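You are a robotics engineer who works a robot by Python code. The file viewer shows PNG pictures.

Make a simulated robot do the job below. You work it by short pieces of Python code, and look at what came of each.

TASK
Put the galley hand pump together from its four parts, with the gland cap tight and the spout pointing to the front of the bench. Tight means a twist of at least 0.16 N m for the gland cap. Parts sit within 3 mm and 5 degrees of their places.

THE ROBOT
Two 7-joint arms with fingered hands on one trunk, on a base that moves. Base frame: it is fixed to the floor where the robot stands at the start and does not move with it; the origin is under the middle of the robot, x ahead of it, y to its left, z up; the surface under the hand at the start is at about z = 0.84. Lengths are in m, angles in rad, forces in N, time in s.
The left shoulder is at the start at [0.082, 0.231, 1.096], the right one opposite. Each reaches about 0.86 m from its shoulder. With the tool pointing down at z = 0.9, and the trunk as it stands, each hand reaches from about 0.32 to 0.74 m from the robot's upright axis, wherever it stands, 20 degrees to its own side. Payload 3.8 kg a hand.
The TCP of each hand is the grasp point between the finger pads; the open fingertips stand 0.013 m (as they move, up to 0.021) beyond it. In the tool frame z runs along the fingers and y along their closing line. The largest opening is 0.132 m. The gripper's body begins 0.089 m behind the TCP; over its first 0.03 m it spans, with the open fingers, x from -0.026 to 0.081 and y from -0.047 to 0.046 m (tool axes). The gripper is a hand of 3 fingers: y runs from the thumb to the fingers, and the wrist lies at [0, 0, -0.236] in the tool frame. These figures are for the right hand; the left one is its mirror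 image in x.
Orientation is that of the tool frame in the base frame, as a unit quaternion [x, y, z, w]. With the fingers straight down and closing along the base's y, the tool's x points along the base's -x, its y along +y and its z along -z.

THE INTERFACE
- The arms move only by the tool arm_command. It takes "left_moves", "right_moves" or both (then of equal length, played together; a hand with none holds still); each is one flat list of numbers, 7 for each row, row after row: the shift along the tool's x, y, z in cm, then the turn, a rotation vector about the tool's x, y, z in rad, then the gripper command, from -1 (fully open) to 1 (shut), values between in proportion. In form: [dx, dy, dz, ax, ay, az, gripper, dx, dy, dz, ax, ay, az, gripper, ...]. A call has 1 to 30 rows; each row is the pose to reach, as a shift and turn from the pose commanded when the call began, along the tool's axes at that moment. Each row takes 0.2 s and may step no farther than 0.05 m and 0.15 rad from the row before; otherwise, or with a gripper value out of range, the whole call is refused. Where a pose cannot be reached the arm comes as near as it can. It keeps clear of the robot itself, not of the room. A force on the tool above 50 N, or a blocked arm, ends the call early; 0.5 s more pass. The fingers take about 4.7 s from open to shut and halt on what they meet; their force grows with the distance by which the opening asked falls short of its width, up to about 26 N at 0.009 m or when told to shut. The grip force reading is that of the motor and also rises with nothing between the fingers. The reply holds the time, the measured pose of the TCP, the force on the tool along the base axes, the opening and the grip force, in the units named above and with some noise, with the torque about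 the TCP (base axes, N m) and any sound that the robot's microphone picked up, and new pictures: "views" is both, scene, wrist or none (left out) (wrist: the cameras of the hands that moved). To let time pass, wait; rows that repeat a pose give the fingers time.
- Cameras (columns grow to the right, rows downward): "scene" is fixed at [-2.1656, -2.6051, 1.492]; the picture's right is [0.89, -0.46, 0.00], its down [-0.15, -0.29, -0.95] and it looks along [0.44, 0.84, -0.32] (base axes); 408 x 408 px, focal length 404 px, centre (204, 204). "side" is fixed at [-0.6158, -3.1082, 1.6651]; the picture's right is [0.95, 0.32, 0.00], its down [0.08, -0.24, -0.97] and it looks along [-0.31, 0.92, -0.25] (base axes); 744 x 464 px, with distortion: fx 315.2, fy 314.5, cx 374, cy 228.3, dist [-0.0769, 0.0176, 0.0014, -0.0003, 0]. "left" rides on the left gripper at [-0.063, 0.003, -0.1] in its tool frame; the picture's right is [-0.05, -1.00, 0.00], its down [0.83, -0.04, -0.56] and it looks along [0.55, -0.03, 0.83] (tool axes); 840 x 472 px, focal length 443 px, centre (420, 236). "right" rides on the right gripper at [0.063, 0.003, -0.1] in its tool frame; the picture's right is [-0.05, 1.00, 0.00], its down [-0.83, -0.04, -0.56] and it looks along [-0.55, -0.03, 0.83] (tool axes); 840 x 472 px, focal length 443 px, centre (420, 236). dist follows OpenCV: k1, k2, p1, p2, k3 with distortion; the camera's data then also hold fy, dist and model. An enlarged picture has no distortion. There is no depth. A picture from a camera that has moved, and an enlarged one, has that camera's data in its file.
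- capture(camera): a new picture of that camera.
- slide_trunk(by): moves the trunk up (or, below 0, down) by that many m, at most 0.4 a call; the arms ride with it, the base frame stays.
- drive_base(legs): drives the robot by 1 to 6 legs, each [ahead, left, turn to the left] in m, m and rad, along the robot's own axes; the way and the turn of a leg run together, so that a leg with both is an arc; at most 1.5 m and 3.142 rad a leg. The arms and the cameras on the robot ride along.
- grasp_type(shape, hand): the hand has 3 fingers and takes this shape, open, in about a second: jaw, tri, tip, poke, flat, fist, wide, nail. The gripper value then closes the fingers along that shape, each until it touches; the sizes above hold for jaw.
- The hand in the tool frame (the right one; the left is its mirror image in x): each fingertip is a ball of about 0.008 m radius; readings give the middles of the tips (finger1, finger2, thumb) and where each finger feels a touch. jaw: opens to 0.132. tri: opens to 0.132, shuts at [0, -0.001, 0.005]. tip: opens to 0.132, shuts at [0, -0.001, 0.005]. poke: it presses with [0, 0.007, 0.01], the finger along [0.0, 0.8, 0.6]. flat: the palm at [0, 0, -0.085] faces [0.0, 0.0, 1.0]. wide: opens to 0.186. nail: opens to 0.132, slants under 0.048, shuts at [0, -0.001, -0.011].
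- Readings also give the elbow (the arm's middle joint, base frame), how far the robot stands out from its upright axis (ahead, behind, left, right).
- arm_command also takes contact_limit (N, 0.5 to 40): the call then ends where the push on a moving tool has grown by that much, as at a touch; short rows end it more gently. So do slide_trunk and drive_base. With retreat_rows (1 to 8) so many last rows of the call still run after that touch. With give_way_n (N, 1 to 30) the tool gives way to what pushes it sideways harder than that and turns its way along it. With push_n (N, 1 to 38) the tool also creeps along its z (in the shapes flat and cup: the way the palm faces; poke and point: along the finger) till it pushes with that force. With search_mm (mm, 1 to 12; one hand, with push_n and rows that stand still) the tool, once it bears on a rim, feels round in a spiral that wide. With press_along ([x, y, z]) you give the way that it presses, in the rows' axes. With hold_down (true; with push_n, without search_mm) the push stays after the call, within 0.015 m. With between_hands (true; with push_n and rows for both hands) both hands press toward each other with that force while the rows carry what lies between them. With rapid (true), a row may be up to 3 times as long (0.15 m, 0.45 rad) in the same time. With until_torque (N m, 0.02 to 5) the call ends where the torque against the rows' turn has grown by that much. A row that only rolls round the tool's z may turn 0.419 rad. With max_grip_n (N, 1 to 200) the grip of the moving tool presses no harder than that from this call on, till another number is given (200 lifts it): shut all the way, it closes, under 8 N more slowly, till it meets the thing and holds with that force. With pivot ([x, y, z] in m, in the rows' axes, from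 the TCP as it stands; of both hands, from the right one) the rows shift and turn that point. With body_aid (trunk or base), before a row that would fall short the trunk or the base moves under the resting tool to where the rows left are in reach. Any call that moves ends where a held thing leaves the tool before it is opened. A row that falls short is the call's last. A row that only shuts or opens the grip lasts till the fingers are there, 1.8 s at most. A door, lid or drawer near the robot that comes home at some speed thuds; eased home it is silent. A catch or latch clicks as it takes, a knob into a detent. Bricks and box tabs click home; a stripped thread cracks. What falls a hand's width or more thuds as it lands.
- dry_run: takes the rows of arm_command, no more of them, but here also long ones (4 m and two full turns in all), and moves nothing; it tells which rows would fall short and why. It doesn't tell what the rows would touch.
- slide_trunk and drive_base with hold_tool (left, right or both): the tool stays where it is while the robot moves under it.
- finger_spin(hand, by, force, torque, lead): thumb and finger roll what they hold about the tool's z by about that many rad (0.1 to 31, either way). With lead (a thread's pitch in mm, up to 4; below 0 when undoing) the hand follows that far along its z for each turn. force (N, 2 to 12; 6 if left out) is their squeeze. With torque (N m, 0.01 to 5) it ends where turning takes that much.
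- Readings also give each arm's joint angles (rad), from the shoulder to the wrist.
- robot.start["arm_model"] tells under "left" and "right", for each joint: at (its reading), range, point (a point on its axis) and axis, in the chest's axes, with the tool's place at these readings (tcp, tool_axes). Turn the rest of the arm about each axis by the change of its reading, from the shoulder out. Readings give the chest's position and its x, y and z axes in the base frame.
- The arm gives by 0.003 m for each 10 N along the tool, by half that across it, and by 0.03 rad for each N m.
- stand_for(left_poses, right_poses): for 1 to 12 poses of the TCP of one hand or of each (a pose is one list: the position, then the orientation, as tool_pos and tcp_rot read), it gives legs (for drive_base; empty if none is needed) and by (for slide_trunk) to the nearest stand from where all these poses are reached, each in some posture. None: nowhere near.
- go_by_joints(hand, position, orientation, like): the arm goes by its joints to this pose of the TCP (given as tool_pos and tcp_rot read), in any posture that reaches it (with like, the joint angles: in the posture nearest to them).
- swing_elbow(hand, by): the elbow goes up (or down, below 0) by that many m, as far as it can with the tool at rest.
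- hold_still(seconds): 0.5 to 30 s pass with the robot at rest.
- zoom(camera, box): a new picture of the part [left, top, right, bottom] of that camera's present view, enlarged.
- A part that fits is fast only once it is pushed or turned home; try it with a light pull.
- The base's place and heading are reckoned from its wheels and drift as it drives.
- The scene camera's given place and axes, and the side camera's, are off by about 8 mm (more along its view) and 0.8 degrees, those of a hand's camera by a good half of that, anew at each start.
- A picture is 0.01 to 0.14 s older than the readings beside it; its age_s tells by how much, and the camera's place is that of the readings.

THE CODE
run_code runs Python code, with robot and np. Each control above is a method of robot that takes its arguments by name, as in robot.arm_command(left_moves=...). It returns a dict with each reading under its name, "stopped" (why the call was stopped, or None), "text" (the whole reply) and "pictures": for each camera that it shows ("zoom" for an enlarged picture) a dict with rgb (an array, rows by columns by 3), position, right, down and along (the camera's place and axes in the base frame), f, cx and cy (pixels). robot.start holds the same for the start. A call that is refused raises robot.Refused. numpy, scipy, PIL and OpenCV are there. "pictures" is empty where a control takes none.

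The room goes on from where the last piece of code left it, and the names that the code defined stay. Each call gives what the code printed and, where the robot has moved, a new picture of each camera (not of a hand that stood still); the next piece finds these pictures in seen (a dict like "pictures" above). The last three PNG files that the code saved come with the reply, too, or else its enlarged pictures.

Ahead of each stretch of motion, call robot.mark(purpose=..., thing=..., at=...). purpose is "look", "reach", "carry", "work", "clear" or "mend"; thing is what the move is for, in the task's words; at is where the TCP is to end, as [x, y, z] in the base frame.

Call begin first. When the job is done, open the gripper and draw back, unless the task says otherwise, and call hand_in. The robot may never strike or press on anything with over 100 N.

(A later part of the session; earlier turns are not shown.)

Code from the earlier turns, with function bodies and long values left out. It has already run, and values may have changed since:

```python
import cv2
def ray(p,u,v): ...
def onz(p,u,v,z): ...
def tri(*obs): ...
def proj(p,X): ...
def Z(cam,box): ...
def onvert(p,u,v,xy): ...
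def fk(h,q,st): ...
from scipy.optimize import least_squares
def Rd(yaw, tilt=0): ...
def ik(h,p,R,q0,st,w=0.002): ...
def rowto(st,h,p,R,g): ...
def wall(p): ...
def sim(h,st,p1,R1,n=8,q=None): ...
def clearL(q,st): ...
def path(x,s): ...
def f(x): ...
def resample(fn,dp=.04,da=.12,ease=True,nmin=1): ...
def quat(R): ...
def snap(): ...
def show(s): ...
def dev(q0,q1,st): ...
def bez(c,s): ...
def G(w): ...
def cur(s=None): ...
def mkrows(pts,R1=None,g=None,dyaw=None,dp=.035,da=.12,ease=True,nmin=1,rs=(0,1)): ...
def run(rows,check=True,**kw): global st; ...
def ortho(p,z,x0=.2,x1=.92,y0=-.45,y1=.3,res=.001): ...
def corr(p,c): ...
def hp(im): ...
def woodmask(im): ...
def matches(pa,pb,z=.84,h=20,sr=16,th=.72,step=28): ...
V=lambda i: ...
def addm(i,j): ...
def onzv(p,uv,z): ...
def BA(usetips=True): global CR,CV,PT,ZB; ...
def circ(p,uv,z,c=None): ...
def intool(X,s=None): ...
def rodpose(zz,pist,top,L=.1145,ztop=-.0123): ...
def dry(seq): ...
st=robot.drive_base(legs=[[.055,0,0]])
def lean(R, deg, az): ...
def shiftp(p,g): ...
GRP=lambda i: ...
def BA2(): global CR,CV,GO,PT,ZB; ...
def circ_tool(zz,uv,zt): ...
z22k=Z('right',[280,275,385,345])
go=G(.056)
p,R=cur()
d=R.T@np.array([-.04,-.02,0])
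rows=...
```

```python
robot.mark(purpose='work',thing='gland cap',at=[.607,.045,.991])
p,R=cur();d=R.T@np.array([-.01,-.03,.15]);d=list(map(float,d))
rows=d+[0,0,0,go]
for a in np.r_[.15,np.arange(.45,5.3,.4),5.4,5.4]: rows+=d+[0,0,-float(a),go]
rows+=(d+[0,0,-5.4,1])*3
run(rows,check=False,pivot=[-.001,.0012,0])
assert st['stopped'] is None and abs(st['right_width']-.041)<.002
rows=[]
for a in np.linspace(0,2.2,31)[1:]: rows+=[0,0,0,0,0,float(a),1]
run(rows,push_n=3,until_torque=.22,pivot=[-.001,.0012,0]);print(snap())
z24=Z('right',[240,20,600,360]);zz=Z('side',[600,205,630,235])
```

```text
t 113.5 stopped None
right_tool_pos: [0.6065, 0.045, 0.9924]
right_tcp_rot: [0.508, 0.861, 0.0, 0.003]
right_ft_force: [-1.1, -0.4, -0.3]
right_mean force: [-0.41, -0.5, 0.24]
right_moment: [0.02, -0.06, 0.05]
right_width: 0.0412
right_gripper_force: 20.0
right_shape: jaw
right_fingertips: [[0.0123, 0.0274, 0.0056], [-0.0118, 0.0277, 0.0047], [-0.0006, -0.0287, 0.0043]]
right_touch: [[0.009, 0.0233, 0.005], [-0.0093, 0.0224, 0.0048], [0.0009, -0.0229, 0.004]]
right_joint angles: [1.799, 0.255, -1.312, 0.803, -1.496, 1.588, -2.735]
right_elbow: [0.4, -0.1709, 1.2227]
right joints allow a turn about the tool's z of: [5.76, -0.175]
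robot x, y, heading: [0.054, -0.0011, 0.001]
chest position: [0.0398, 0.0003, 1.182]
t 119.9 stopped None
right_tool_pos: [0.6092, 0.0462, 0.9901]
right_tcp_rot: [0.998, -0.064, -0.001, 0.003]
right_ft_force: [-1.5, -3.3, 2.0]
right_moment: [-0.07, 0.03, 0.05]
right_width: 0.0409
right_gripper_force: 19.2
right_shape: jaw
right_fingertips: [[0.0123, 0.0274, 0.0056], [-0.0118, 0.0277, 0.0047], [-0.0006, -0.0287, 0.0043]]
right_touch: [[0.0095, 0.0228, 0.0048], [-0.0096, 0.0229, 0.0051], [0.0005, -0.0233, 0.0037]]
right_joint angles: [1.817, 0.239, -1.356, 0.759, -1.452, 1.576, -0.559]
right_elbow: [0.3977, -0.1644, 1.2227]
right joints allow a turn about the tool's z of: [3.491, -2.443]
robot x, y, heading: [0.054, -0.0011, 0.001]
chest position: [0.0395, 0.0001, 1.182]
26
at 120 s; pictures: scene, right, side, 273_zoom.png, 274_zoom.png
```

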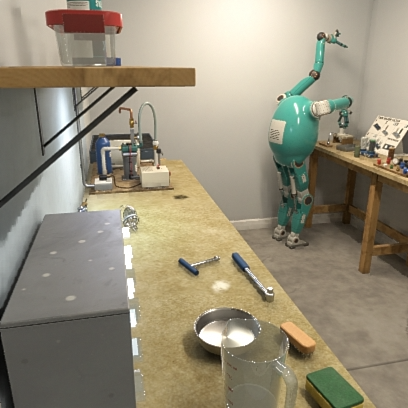

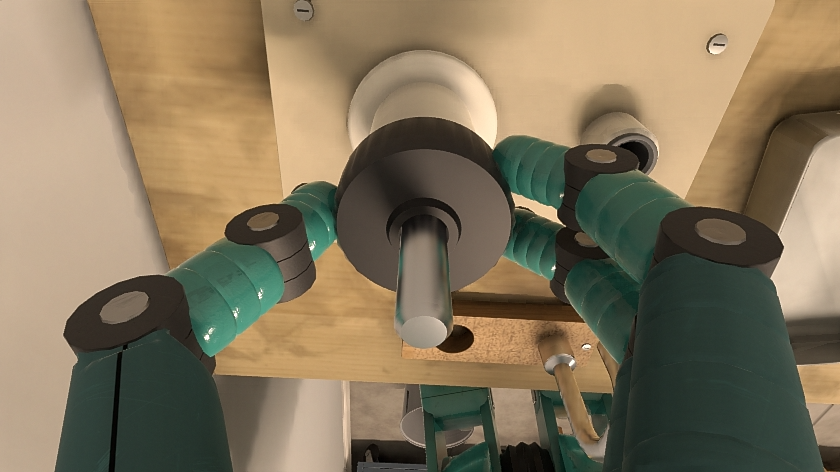

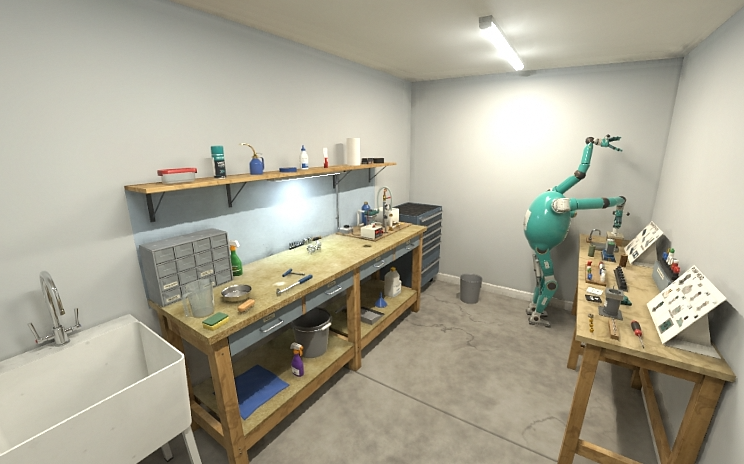

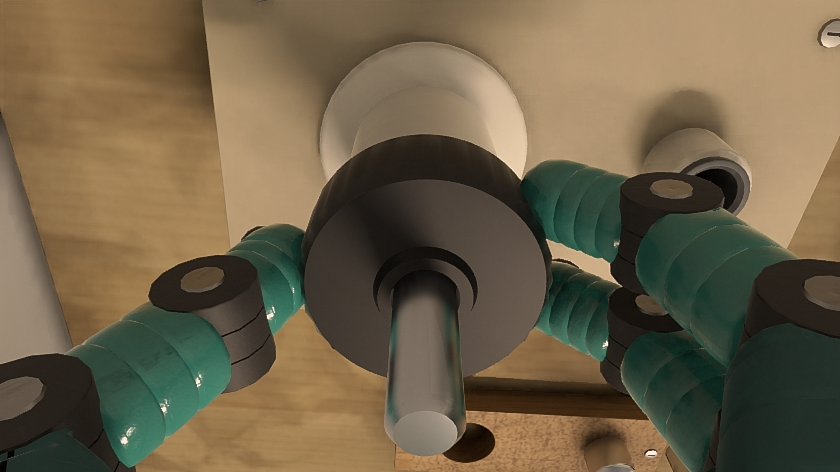

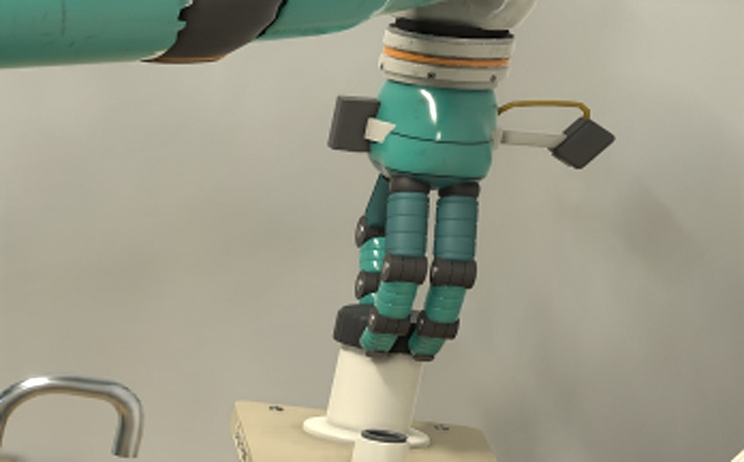

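```python
p,R=cur();d=R.T@np.array([-.02,-.05,0]);print(d)
rows=[]
for a in np.linspace(0,2.0,31)[1:]: rows+=[float(d[0]),float(d[1]),0,0,0,float(a),1]
run(rows,push_n=3,until_torque=.22,pivot=[-.001,.0012,0]);print(snap())
z24=Z('right',[240,20,600,360]);zz=Z('side',[600,205,630,235])
```

```text
[-0.0134  0.0521  0.0003]
t 126.2 stopped None
right_tool_pos: [0.6076, 0.0439, 0.9897]
right_tcp_rot: [-0.487, 0.874, 0.001, 0.001]
right_ft_force: [-2.7, 1.3, 2.6]
right_moment: [-0.02, 0.03, 0.05]
right_width: 0.0412
right_gripper_force: 19.8
right_shape: jaw
right_fingertips: [[0.0122, 0.0265, 0.0046], [-0.0118, 0.0277, 0.0047], [-0.0006, -0.0287, 0.0043]]
right_touch: [[0.0085, 0.0233, 0.0055], [-0.0104, 0.0233, 0.0049], [0.0004, -0.0245, 0.0034]]
right_joint angles: [1.833, 0.262, -1.412, 0.794, -1.398, 1.541, 1.45]
right_elbow: [0.4002, -0.1702, 1.2262]
right joints allow a turn about the tool's z of: [1.571, -4.363]
robot x, y, heading: [0.054, -0.0011, 0.001]
chest position: [0.0393, 0.0004, 1.182]
27
at 126 s; pictures: scene, right, side, 279_zoom.png, 280_zoom.png
```

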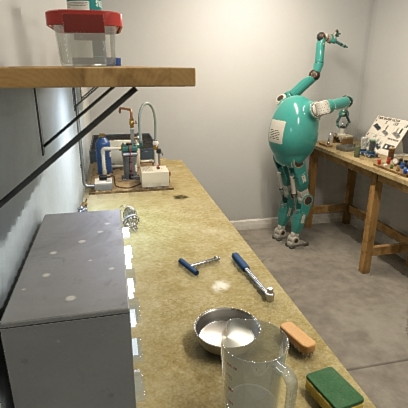

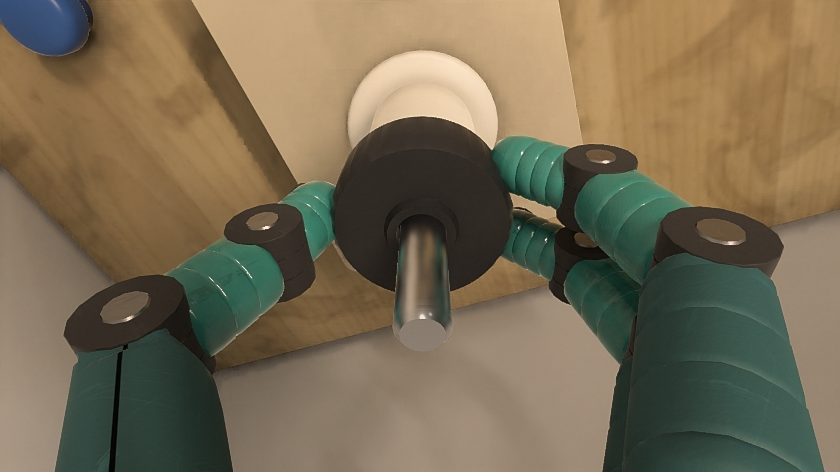

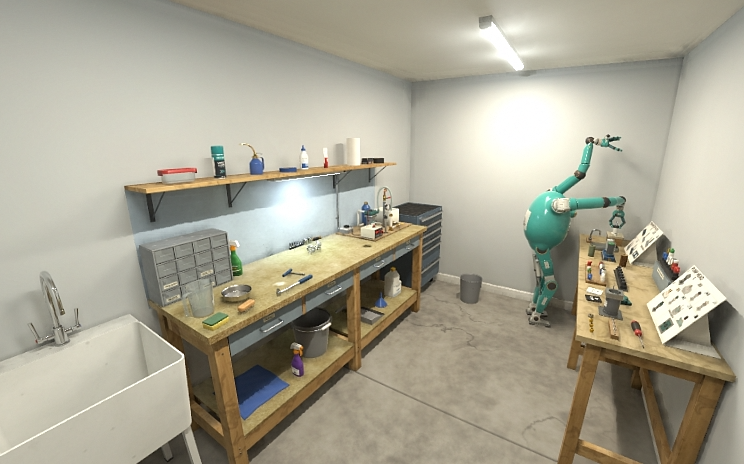

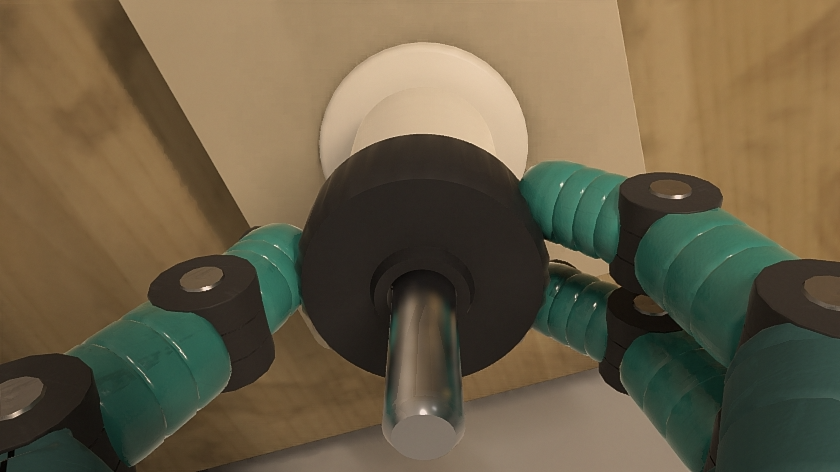

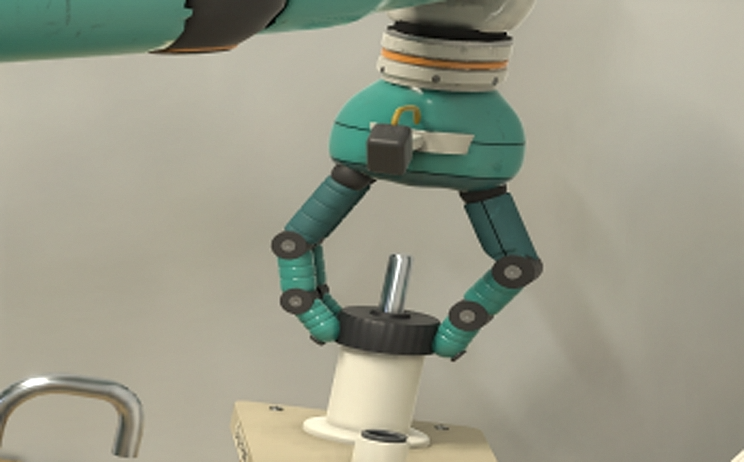

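```python
p,R=cur();d=R.T@np.array([-.04,.02,0]);print(d)
rows=[]
for a in np.linspace(0,1.47,25)[1:]: rows+=[float(d[0]),float(d[1]),0,0,0,float(a),1]
run(rows,push_n=3,until_torque=.22,pivot=[-.001,.0008,0]);print(snap())
z24=Z('right',[240,20,600,360]);zz=Z('side',[600,205,630,235])
```

```text
[0.004  0.0445 0.    ]
t 129.9 stopped stopped in row 12 (right hand): the torque grew by the amount asked; the commanded pose is now the measured one
right_tool_pos: [0.6074, 0.0437, 0.989]
right_tcp_rot: [-0.184, 0.983, -0.001, 0.002]
right_ft_force: [0.0, 0.5, -0.2]
right_moment: [0.0, 0.02, 0.09]
right_width: 0.0412
right_gripper_force: 20.1
right_shape: jaw
right_fingertips: [[0.0122, 0.0265, 0.0046], [-0.0118, 0.0277, 0.0047], [0.0002, -0.0297, 0.004]]
right_touch: [[0.0086, 0.0217, 0.0057], [-0.0103, 0.0229, 0.005], [0.0007, -0.0241, 0.0043]]
right_joint angles: [1.843, 0.271, -1.435, 0.813, -1.377, 1.527, 2.108]
right_elbow: [0.4004, -0.1698, 1.2299]
right joints allow a turn about the tool's z of: [0.873, -5.061]
robot x, y, heading: [0.054, -0.0011, 0.001]
chest position: [0.04, 0.0004, 1.1819]
stopped in row 12 (right hand): the torque grew by the amount asked; the commanded pose is now the measured one
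28
at 130 s; pictures: scene, right, side, 285_zoom.png, 286_zoom.png
```

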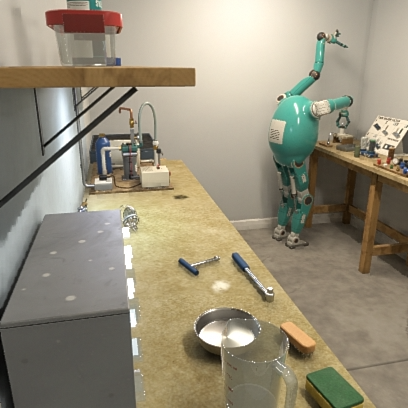

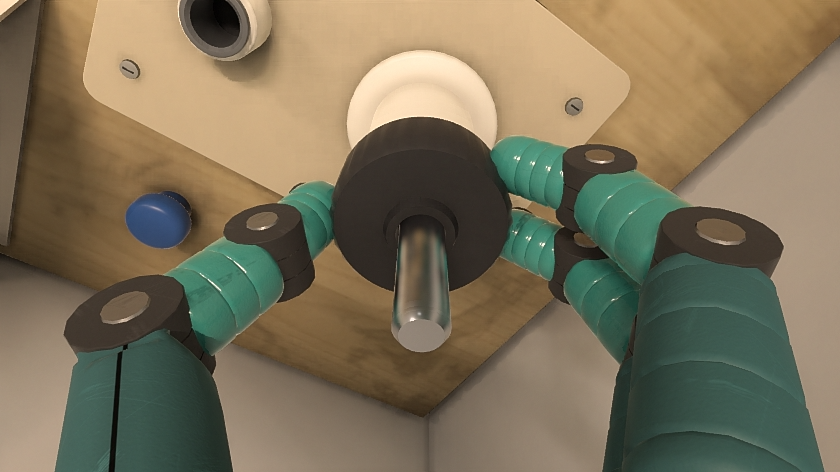

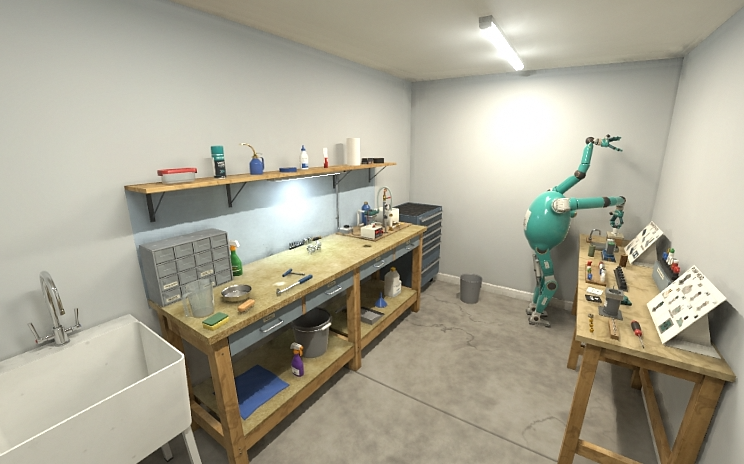

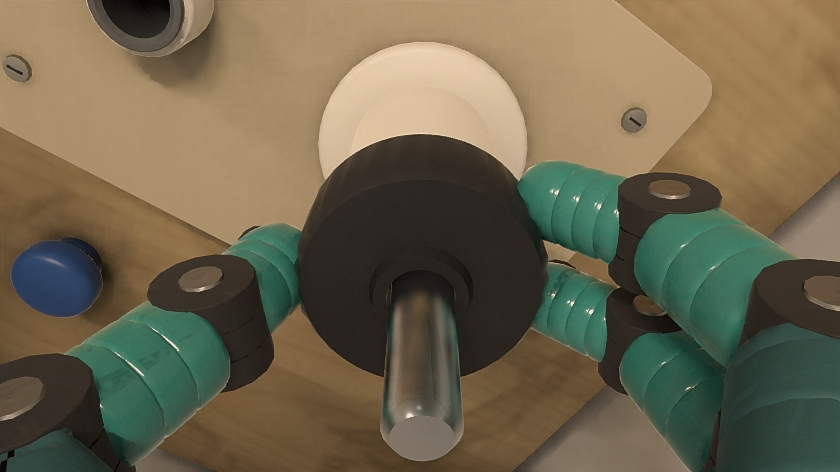

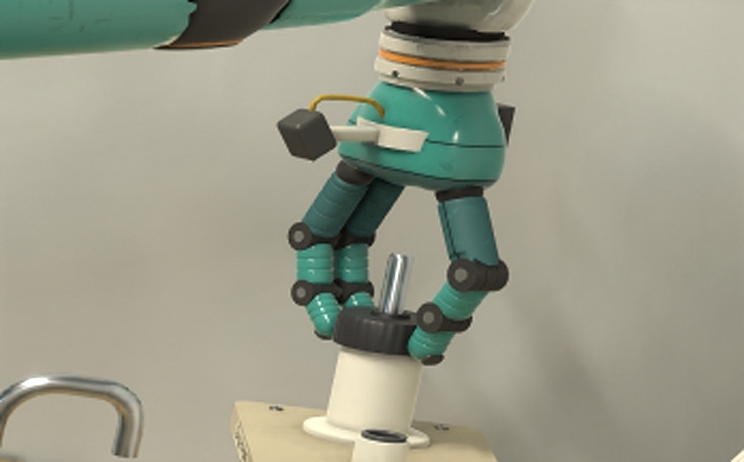

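```python
z28k=Z('right',[105,180,215,260])
rows=[]
for a in (.005,.01,.015,.02,.02): rows+=[0,0,0,0,0,a,1]
run(rows,check=False,until_torque=.25,pivot=[-.001,.0008,0])
print([robot.capture(camera='right')['right_moment'] for i in range(3)])
```

```text
t 131.0 stopped None
right_tool_pos: [0.6074, 0.0437, 0.989]
right_tcp_rot: [-0.176, 0.984, -0.002, 0.003]
right_ft_force: [0.9, 0.3, -0.1]
right_moment: [-0.04, 0.01, 0.17]
right_width: 0.0412
right_gripper_force: 19.7
right_shape: jaw
right_fingertips: [[0.0122, 0.0265, 0.0046], [-0.0118, 0.0277, 0.0047], [0.0002, -0.0297, 0.004]]
right_touch: [[0.01, 0.0221, 0.0051], [-0.0103, 0.023, 0.0048], [0.0007, -0.0241, 0.0047]]
right_joint angles: [1.843, 0.272, -1.436, 0.815, -1.377, 1.527, 2.126]
right_elbow: [0.4029, -0.171, 1.2376]
right joints allow a turn about the tool's z of: [0.873, -5.061]
robot x, y, heading: [0.054, -0.0011, 0.001]
chest position: [0.0399, 0.0004, 1.1819]
Traceback (most recent call last):
  File "code64", line 6, in <module>
    print([robot.capture(camera='right')['right_moment'] for i in range(3)])
           ~~~~~~~~~~~~~~~~~~~~~~~~~~~~~^^^^^^^^^^^^^^^^
KeyError: 'right_moment'
at 131 s; pictures: scene, side, 288_zoom.png
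```

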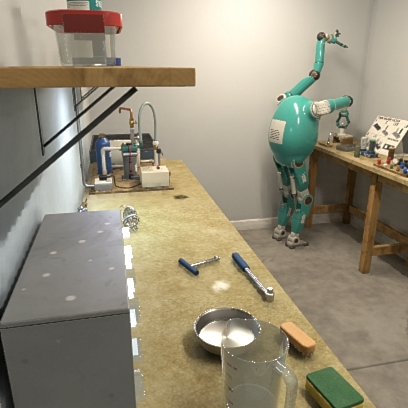

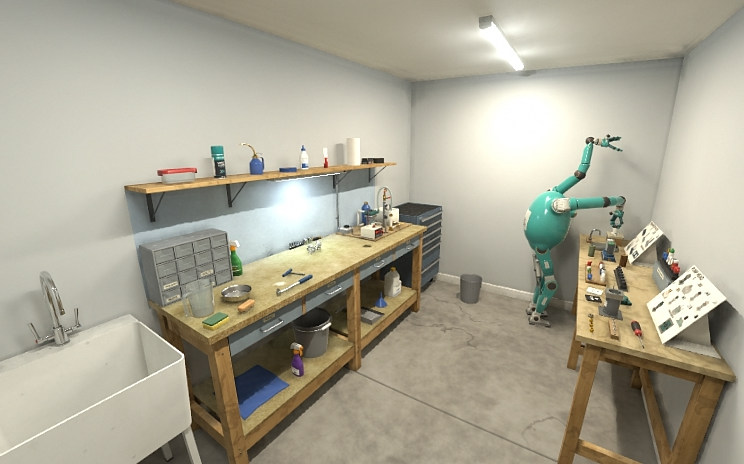

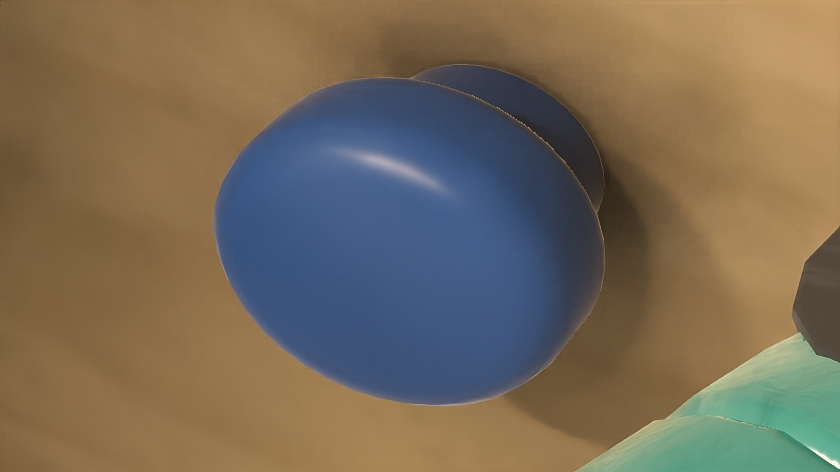

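```python
rows=[]
for a in (.007,.014,.02,.025,.025): rows+=[0,0,0,0,0,a,1]
run(rows,check=False,until_torque=.15,pivot=[-.001,.0008,0])
```

```text
t 132.7 stopped None
right_tool_pos: [0.6071, 0.0437, 0.9891]
right_tcp_rot: [-0.165, 0.986, -0.003, 0.002]
right_ft_force: [-1.2, -0.2, 0.1]
right_moment: [-0.04, 0.01, 0.27]
right_width: 0.0408
right_gripper_force: 19.7
right_shape: jaw
right_fingertips: [[0.0122, 0.0265, 0.0046], [-0.0118, 0.0277, 0.0047], [0.0002, -0.0297, 0.004]]
right_touch: [[0.0089, 0.0221, 0.0047], [-0.0101, 0.0234, 0.0049], [0.0, -0.0234, 0.0039]]
right_joint angles: [1.843, 0.271, -1.438, 0.813, -1.375, 1.527, 2.147]
right_elbow: [0.4012, -0.1722, 1.2322]
right joints allow a turn about the tool's z of: [0.873, -5.061]
robot x, y, heading: [0.054, -0.0011, 0.001]
chest position: [0.0397, 0.0003, 1.182]
at 133 s; pictures: scene, side
```

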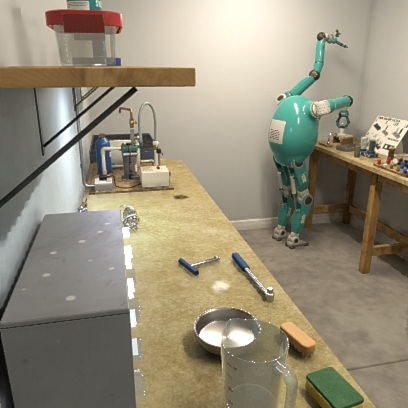

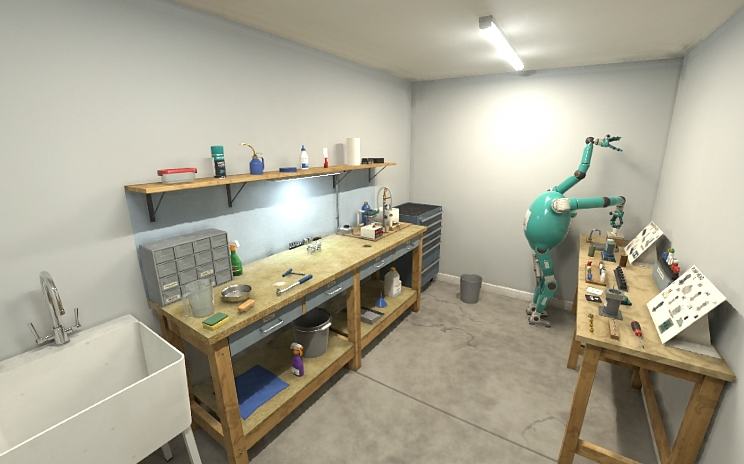

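```python
def knobres(x,views):
    r=[]
    for zz,head,base in views:
        c=corr(zz,CR)
        for u,v in head:
            o,d=ray(c,u,v);t0=(np.r_[x[:2],x[2]]-o)@d;P=o+np.outer(t0+np.linspace(-.02,.02,401),d)
            rr=np.linalg.norm(P[:,:2]-x[:2],axis=1)
            r.append((((rr/x[3])**x[5]+(np.abs(P[:,2]-x[2])/x[4])**x[5])**(1/x[5])).min()-1)
        if base: r+=list((np.linalg.norm(onzv(c,base,.8412)[:,:2]-x[:2],axis=1)-x[6])/.015)
    return np.array(r)
KV=[(z22k,[(243,280),(262,195),(310,140),(405,115),(500,143),(555,193),(573,255),(553,340),(500,390),(420,410),(335,395),(270,345)],[(340,120),(370,89),(425,76),(490,92),(530,130)]),
(z28k,[(215,215),(243,148),(310,95),(385,77),(480,99),(560,158),(604,255),(580,330),(510,393),(435,405),(330,380),(245,305)],[(415,76),(460,64),(530,80),(585,125),(604,180)]),
(V(18),[(507.5,305),(532,329),(556.5,305),(528,282)],None),(V(21),[(748,40),(782,68),(818,55),(759,62)],None),(V(27),[(55,56),(89,28),(22,46),(78,50)],None)]
s=least_squares(knobres,[.738,-.085,.86,.018,.01,2.3,.012],args=(KV,),x_scale=[.001]*5+[.1,.001]);KN=s.x;print(KN,np.abs(s.fun).max())
print('card corner',onz(corr(V(25),CR),136,178,.842),'back',onz(corr(V(20),CR),267,385,.842))
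for dx in [.05,.06,.07,.08]:
    o=np.array([dx,-.012,0])
    print(dx,dry([([.607,.044,1.06],Rd(19)),(np.r_[KN[:2],.97]-o,Rd(15)),(np.r_[KN[:2],.863]-o,Rd(15))]))
```

```text
[ 0.7391 -0.0854  0.8605  0.0178  0.0114  2.8492  0.0111] 0.12347645577659794
card corner [ 0.6255 -0.1471  0.842 ] back [ 0.8086 -0.196   0.842 ]
0.05 right hand would fall short: row 3 (row 3: the arm is stretched; short by 0.071 m and 0.0 rad; the last pose is in reach with the trunk moved by -0.1 m; with body_aid the robot looks for a place from which the rows are in reach)
0.06 every row is in reach
0.07 every row is in reach
0.08 every row is in reach
at 133 s; pictures: scene, side
```

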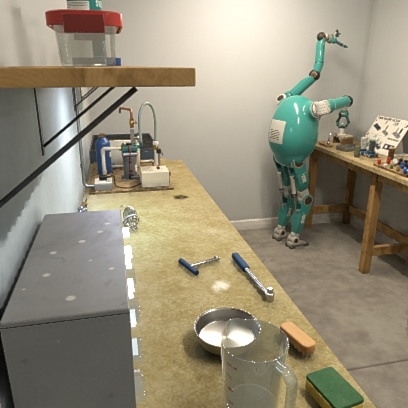

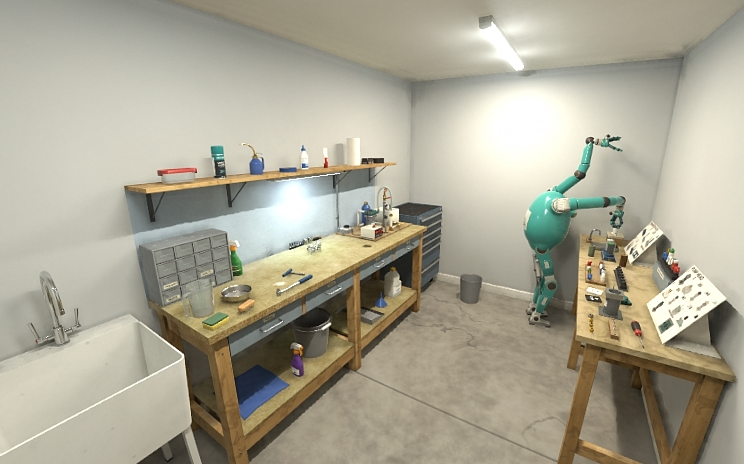

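```python
p,R=cur()
robot.mark(purpose='clear',thing='gland cap',at=[.61,.035,1.07])
rows=[0,0,0,0,0,0,go]+mkrows([p+[0,0,.07],[.61,.035,1.07]],Rd(24),go,dp=.018)
run(rows);zz=Z('side',[600,205,630,235])
robot.mark(purpose='reach',thing='knob',at=[.739,-.085,.864])
st=robot.drive_base(legs=[[.075,-.012,0]]);show(st);print(snap())
```

```text
t 135.3 stopped None
right_tool_pos: [0.6096, 0.0357, 1.0698]
right_tcp_rot: [-0.201, 0.98, 0.002, 0.001]
right_ft_force: [-0.3, 0.6, -0.7]
right_moment: [0.0, 0.01, 0.01]
right_width: 0.0557
right_gripper_force: 0.0
right_shape: jaw
right_fingertips: [[0.0128, 0.0364, 0.0047], [-0.0119, 0.0345, 0.0052], [0.0002, -0.0365, 0.0043]]
right_joint angles: [1.955, 0.3, -1.388, 0.742, -1.325, 1.655, 2.016]
right_elbow: [0.3939, -0.1677, 1.2723]
right joints allow a turn about the tool's z of: [1.047, -4.887]
robot x, y, heading: [0.054, -0.0011, 0.001]
chest position: [0.0399, 0.0003, 1.182]
t 136.9 stopped None
right_tool_pos: [0.6838, 0.0233, 1.0718]
right_tcp_rot: [-0.202, 0.979, 0.002, 0.003]
right_ft_force: [-0.3, 0.3, -0.5]
right_moment: [-0.02, 0.0, 0.03]
right_width: 0.0557
right_gripper_force: 0.1
right_shape: jaw
right_fingertips: [[0.0128, 0.0364, 0.0047], [-0.0119, 0.0345, 0.0052], [0.0002, -0.0365, 0.0043]]
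right_joint angles: [1.955, 0.3, -1.388, 0.74, -1.325, 1.655, 2.018]
right_elbow: [0.4689, -0.1825, 1.272]
robot x, y, heading: [0.131, -0.012, 0.0]
chest position: [0.1145, -0.0113, 1.1814]
29
at 137 s; pictures: scene, right, left, side, 301_zoom.png
```

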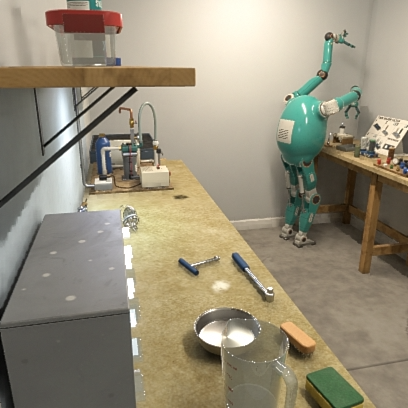

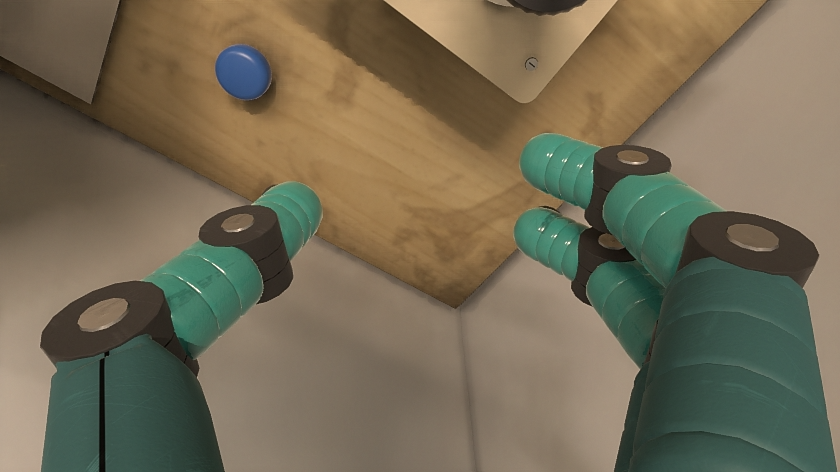

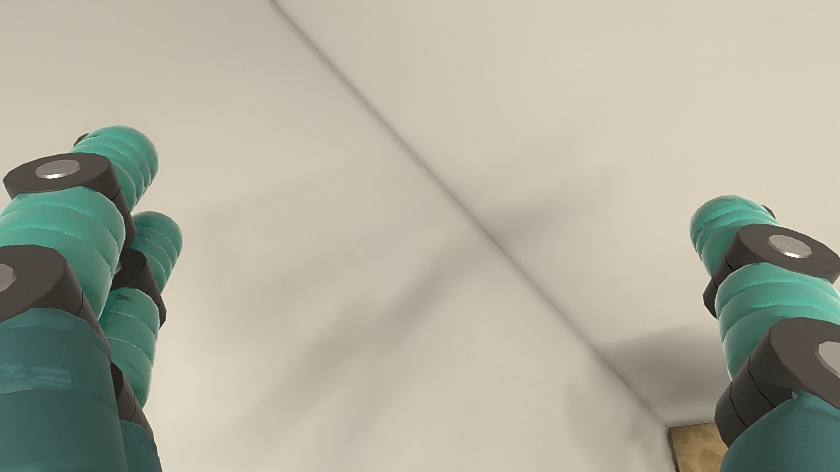

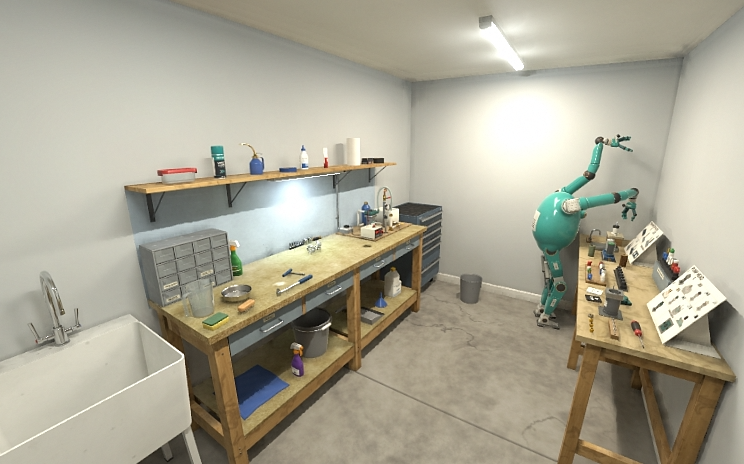

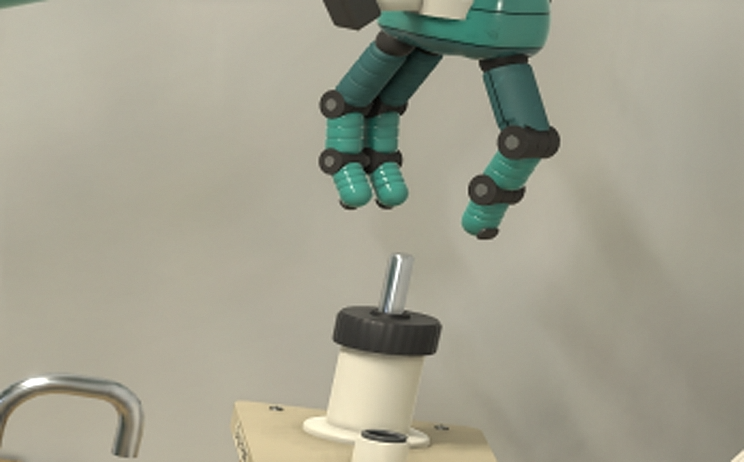

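```python
k=onz(corr(V(29),CR),244,72.5,.8605);print(k,onz(corr(V(29),CR),531.5,63.5,.9239))
Rk=Rd(28)
robot.mark(purpose='reach',thing='knob',at=[float(k[0]),float(k[1]),.864])
run(mkrows([[.735,-.07,1.03],np.r_[k[:2],.9]],Rk,G(.054),dp=.028));print(snap())
z30=Z('right',[290,80,550,270]);zz=Z('side',[595,195,665,265])
```

```text
[ 0.7396 -0.0865  0.8605] [0.658  0.0775 0.9239]
t 139.2 stopped None
right_tool_pos: [0.7423, -0.0874, 0.9]
right_tcp_rot: [-0.238, 0.971, 0.002, -0.001]
right_ft_force: [-0.3, 0.7, 0.5]
right_moment: [0.02, -0.04, -0.02]
right_width: 0.0539
right_gripper_force: 0.1
right_shape: jaw
right_fingertips: [[0.0118, 0.035, 0.005], [-0.0119, 0.0345, 0.0052], [0.0007, -0.0355, 0.0032]]
right_joint angles: [1.649, 0.367, -1.471, 0.651, -1.431, 1.415, 1.691]
right_elbow: [0.4813, -0.2333, 1.1786]
right joints allow a turn about the tool's z of: [1.222, -4.712]
robot x, y, heading: [0.1312, -0.012, 0.0]
chest position: [0.1173, -0.0121, 1.1816]
30
at 139 s; pictures: scene, right, side, 308_zoom.png, 309_zoom.png
```

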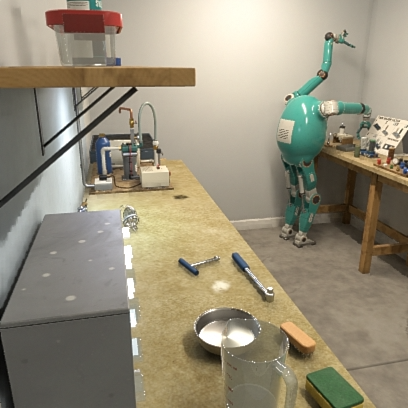

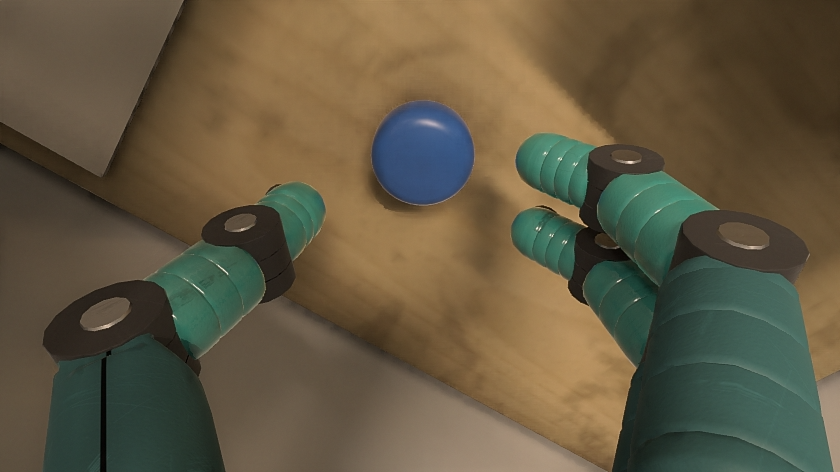

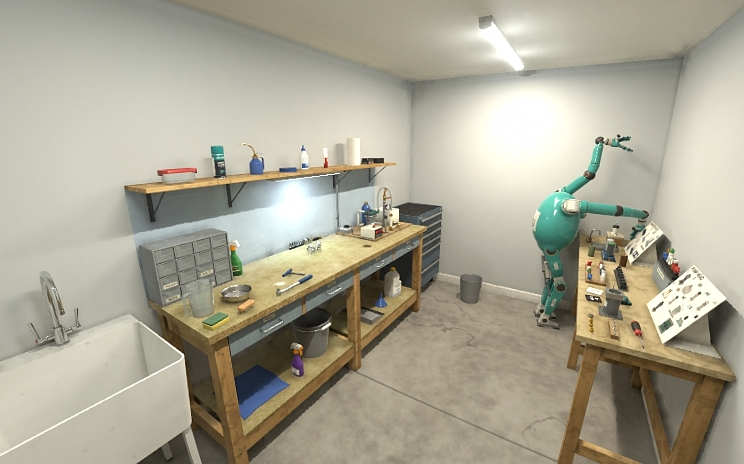

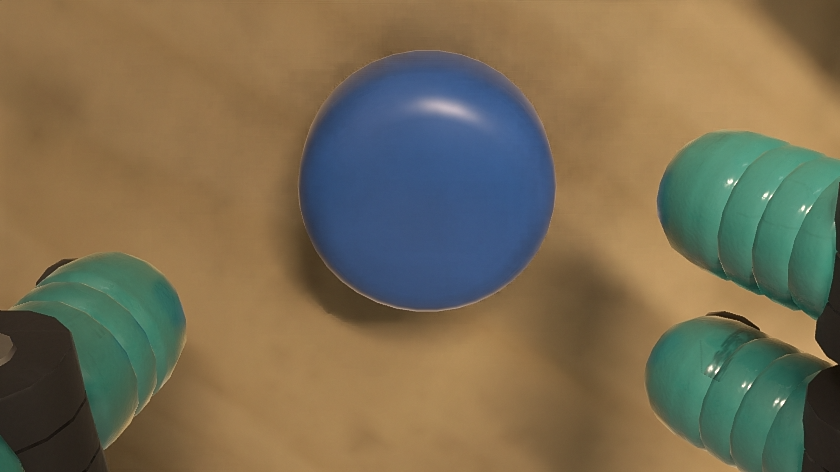

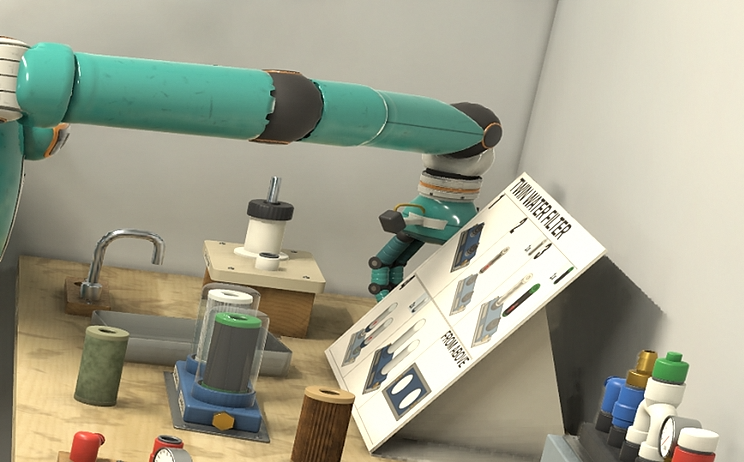

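```python
def bluecontour(zz,step=12):
    im=zz['rgb'].astype(int);m=((im[...,2]>im[...,0]+4)&(im[...,2]>im[...,1]+4)).astype(np.uint8)
    m=cv2.morphologyEx(m,cv2.MORPH_CLOSE,np.ones((3,3),np.uint8))
    c=max(cv2.findContours(m,cv2.RETR_EXTERNAL,cv2.CHAIN_APPROX_NONE)[0],key=cv2.contourArea)[:,0]
    return [tuple(a+.5) for a in c[::step]]
h30=[(299,185),(312,125),(355,71),(428,50),(498,72),(540,122),(555,187),(540,247),(495,293),(428,311),(360,294),(315,248)]
s=least_squares(knobres,KN,args=(KV[:2]+[(z30,h30,None)],),x_scale=[.001]*5+[.1,.001]);print(s.x,np.abs(s.fun).max())
s=least_squares(lambda a:knobres(np.r_[a[:2],KN[2],a[2],KN[4:]],[(z30,h30,None)]),np.r_[KN[:2],KN[3]]);print(s.x,np.abs(s.fun).max())
k=np.r_[s.x[:2],KN[2]];print(intool(k))
pg=k+[0,0,.0045]-.001*Rk[:,1]-.0003*Rk[:,0]
run(mkrows([pg+[0,0,.02],pg],Rk,G(.046),dp=.008),contact_limit=4.0);print(pg,intool(k));print(snap())
z31=Z('right',[290,100,550,300])
```

```text
[ 0.7414 -0.0865  0.8582  0.018   0.0087  3.9866  0.0128] 0.059751974402738724
[ 0.7407 -0.0873  0.0178] 0.011995804149022238
[0.0013 0.0007 0.0395]
t 141.2 stopped None
right_tool_pos: [0.7398, -0.087, 0.8644]
right_tcp_rot: [-0.244, 0.97, -0.002, 0.0]
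right_ft_force: [-1.1, 1.5, -0.8]
right_moment: [0.0, -0.02, 0.03]
right_width: 0.0459
right_gripper_force: 0.1
right_shape: jaw
right_fingertips: [[0.0125, 0.0299, 0.0049], [-0.0125, 0.0302, 0.0046], [0.0005, -0.0322, 0.0046]]
right_joint angles: [1.602, 0.326, -1.489, 0.606, -1.45, 1.368, 1.669]
right_elbow: [0.4798, -0.225, 1.1568]
right joints allow a turn about the tool's z of: [1.222, -4.538]
robot x, y, heading: [0.1312, -0.012, 0.0]
chest position: [0.1174, -0.0122, 1.1816]
[ 0.7414 -0.088   0.865 ] [-0.0006 -0.0006  0.0039]
31
at 141 s; pictures: scene, right, side, 314_zoom.png
```

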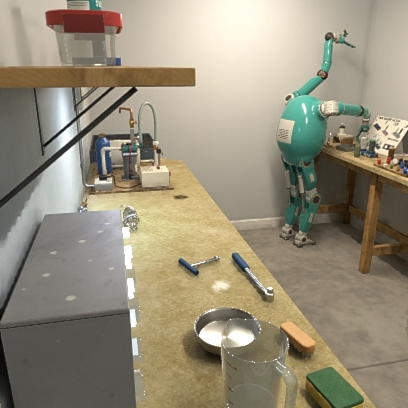

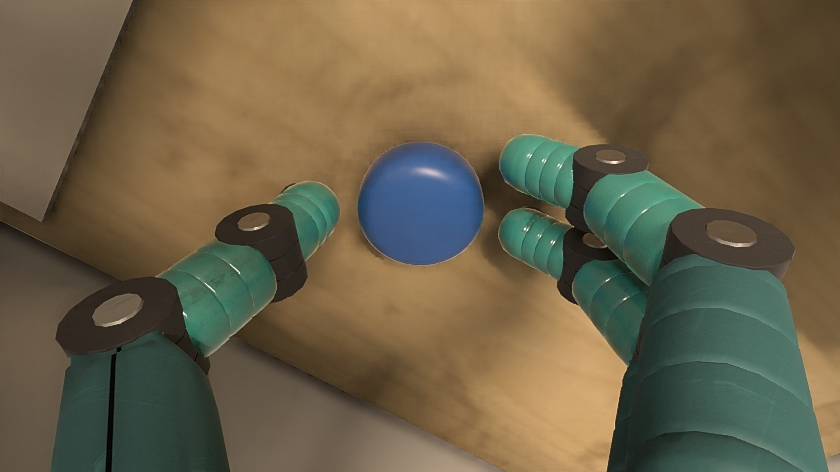

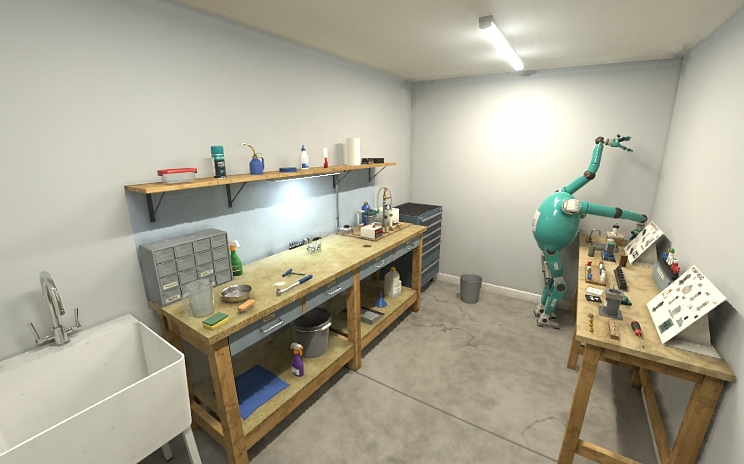

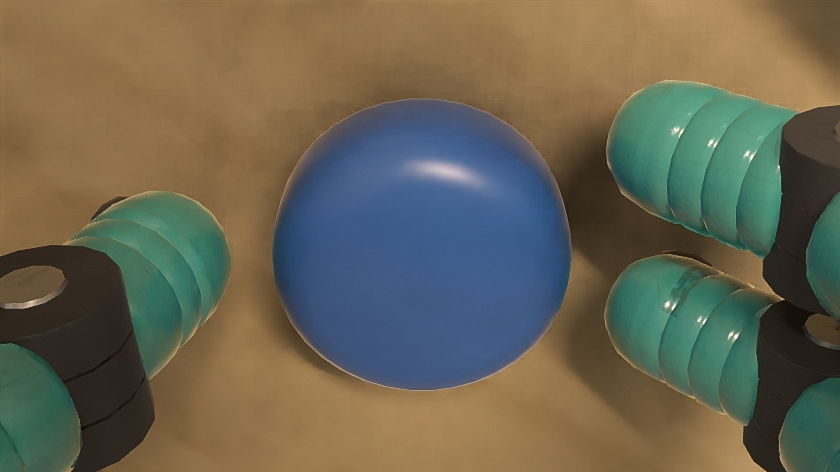

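```python
b30=bluecontour(z30,25);b31=bluecontour(z31,25);print(len(b30),len(b31))
h31=[(273,252),(288,185),(340,122),(422,98),(502,120),(552,180),(571,256),(552,320),(500,369),(420,390),(342,368),(292,320)]
for A,B in [(h30,h31),(b30,b31)]:
    s=least_squares(lambda a:knobres(np.r_[a,3.3,.012],[(z30,A,None),(z31,B,None)]),np.r_[KN[:5]],x_scale=.001);print(s.x,np.abs(s.fun).max(),intool(s.x[:3]))
for kv in KV[:2]:
    s=least_squares(knobres,KN,args=([kv],),x_scale=[.001]*5+[.1,.001]);print(s.x,np.abs(s.fun).max())
```

```text
29 34
[ 0.7416 -0.0866  0.8578  0.0179  0.0107] 0.026049789201362028 [-0.0018 -0.0005  0.0066]
[ 0.7408 -0.0868  0.8598  0.0173  0.0102] 0.03618642346972134 [-0.001  -0.0003  0.0046]
[ 0.7402 -0.0859  0.8597  0.018   0.01    3.0673  0.0118] 0.010492292417359494
[ 0.7398 -0.0853  0.8601  0.0179  0.0093  3.4544  0.0116] 0.009733520224425085
at 141 s; pictures: none, as the robot has not moved
```

```python
KS=np.array([.8595,.018,.0097,3.25,.0117])
run([-.12,-.14,.04,0,0,0,G(.046)]+[-.12,-.14,.04,0,0,0,1]*4,check=False,max_grip_n=18);print(snap())
z32=Z('right',[290,100,550,300]);SK=st
```

```text
t 143.0 stopped None
right_tool_pos: [0.7422, -0.0889, 0.8647]
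right_tcp_rot: [-0.244, 0.97, -0.002, 0.0]
right_ft_force: [-0.5, -0.1, 1.4]
right_mean force: [-0.05, 0.32, 0.0]
right_moment: [0.0, 0.01, 0.0]
right_width: 0.0295
right_gripper_force: 18.1
right_shape: jaw
right_fingertips: [[0.0116, 0.023, 0.0042], [-0.0116, 0.0233, 0.0055], [0.0001, -0.022, 0.0035]]
right_touch: [[0.0102, 0.0181, 0.0052], [-0.0081, 0.0183, 0.0047], [-0.0002, -0.0156, 0.0035]]
right_joint angles: [1.602, 0.318, -1.487, 0.583, -1.449, 1.37, 1.655]
right_elbow: [0.4803, -0.2224, 1.1595]
right joints allow a turn about the tool's z of: [1.396, -4.538]
robot x, y, heading: [0.1312, -0.012, 0.0]
chest position: [0.1174, -0.0121, 1.1816]
32
at 143 s; pictures: scene, right, side, 318_zoom.png
```

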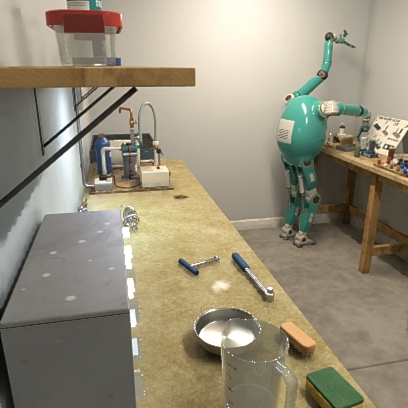

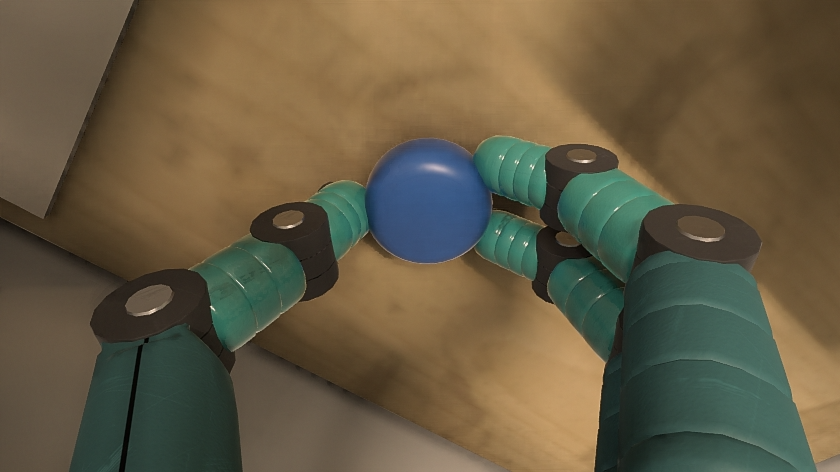

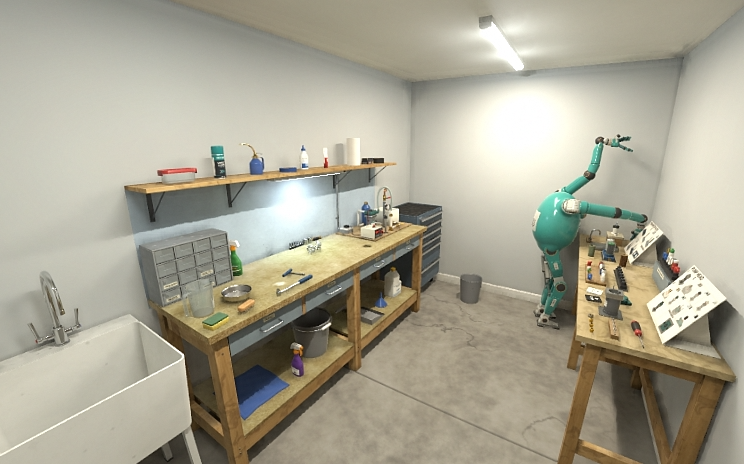

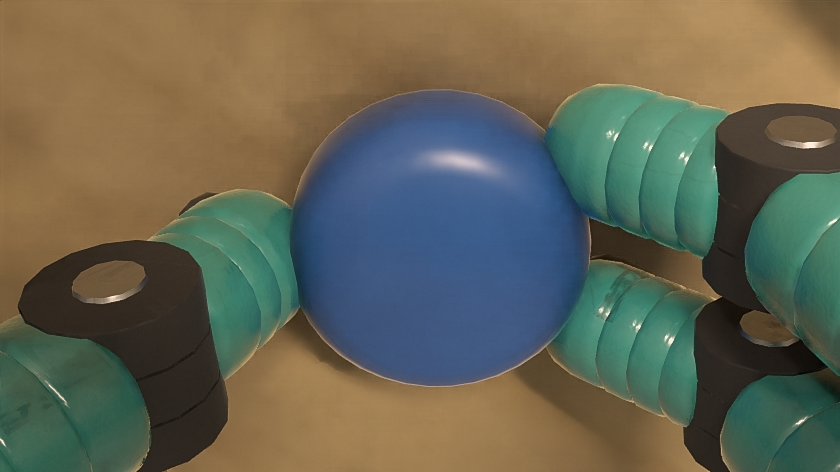

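```python
p,R=cur();Rk2=Rd(10)
ROD=np.array([.6082,.044,1.036])
tp=ROD+[0,0,.042]-.018*Rk2[:,0]-.002*Rk2[:,1]
pts=[p+[0,0,.13],[.72,-.05,1.11],tp]
print(np.array([bez([p]+pts,s) for s in np.linspace(0,1,11)]))
robot.mark(purpose='carry',thing='knob',at=[.608,.042,1.045])
run(mkrows(pts,Rk2,1,dp=.025,rs=(.4,1)));print(snap())
z33=Z('right',[290,0,550,280]);zz=Z('side',[602,202,632,232])
```

```text
[[ 0.7422 -0.0889  0.8647]
 [ 0.7415 -0.0877  0.9031]
 [ 0.7391 -0.0841  0.9399]
 [ 0.7349 -0.0779  0.9742]
 [ 0.7284 -0.0691  1.0052]
 [ 0.7194 -0.0576  1.0321]
 [ 0.7076 -0.0431  1.0542]
 [ 0.6926 -0.0258  1.0706]
 [ 0.6743 -0.0053  1.0806]
 [ 0.6523  0.0183  1.0833]
 [ 0.6263  0.0452  1.078 ]]
t 146.5 stopped None
right_tool_pos: [0.6257, 0.0447, 1.0779]
right_tcp_rot: [-0.087, 0.996, 0.0, -0.002]
right_ft_force: [0.5, 0.3, -0.2]
right_moment: [0.01, -0.01, -0.01]
right_width: 0.0295
right_gripper_force: 17.3
right_shape: jaw
right_fingertips: [[0.0116, 0.023, 0.0042], [-0.0117, 0.0223, 0.0048], [0.0001, -0.022, 0.0035]]
right_touch: [[0.0097, 0.0179, 0.0054], [-0.0081, 0.0181, 0.0044], [-0.0002, -0.0163, 0.0043]]
right_joint angles: [1.979, 0.393, -1.379, 1.079, -1.278, 1.627, 2.499]
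right_elbow: [0.4678, -0.2095, 1.2908]
right joints allow a turn about the tool's z of: [0.524, -5.411]
robot x, y, heading: [0.1312, -0.012, 0.0]
chest position: [0.1175, -0.0121, 1.1816]
33
at 146 s; pictures: scene, right, side, 323_zoom.png, 324_zoom.png
```

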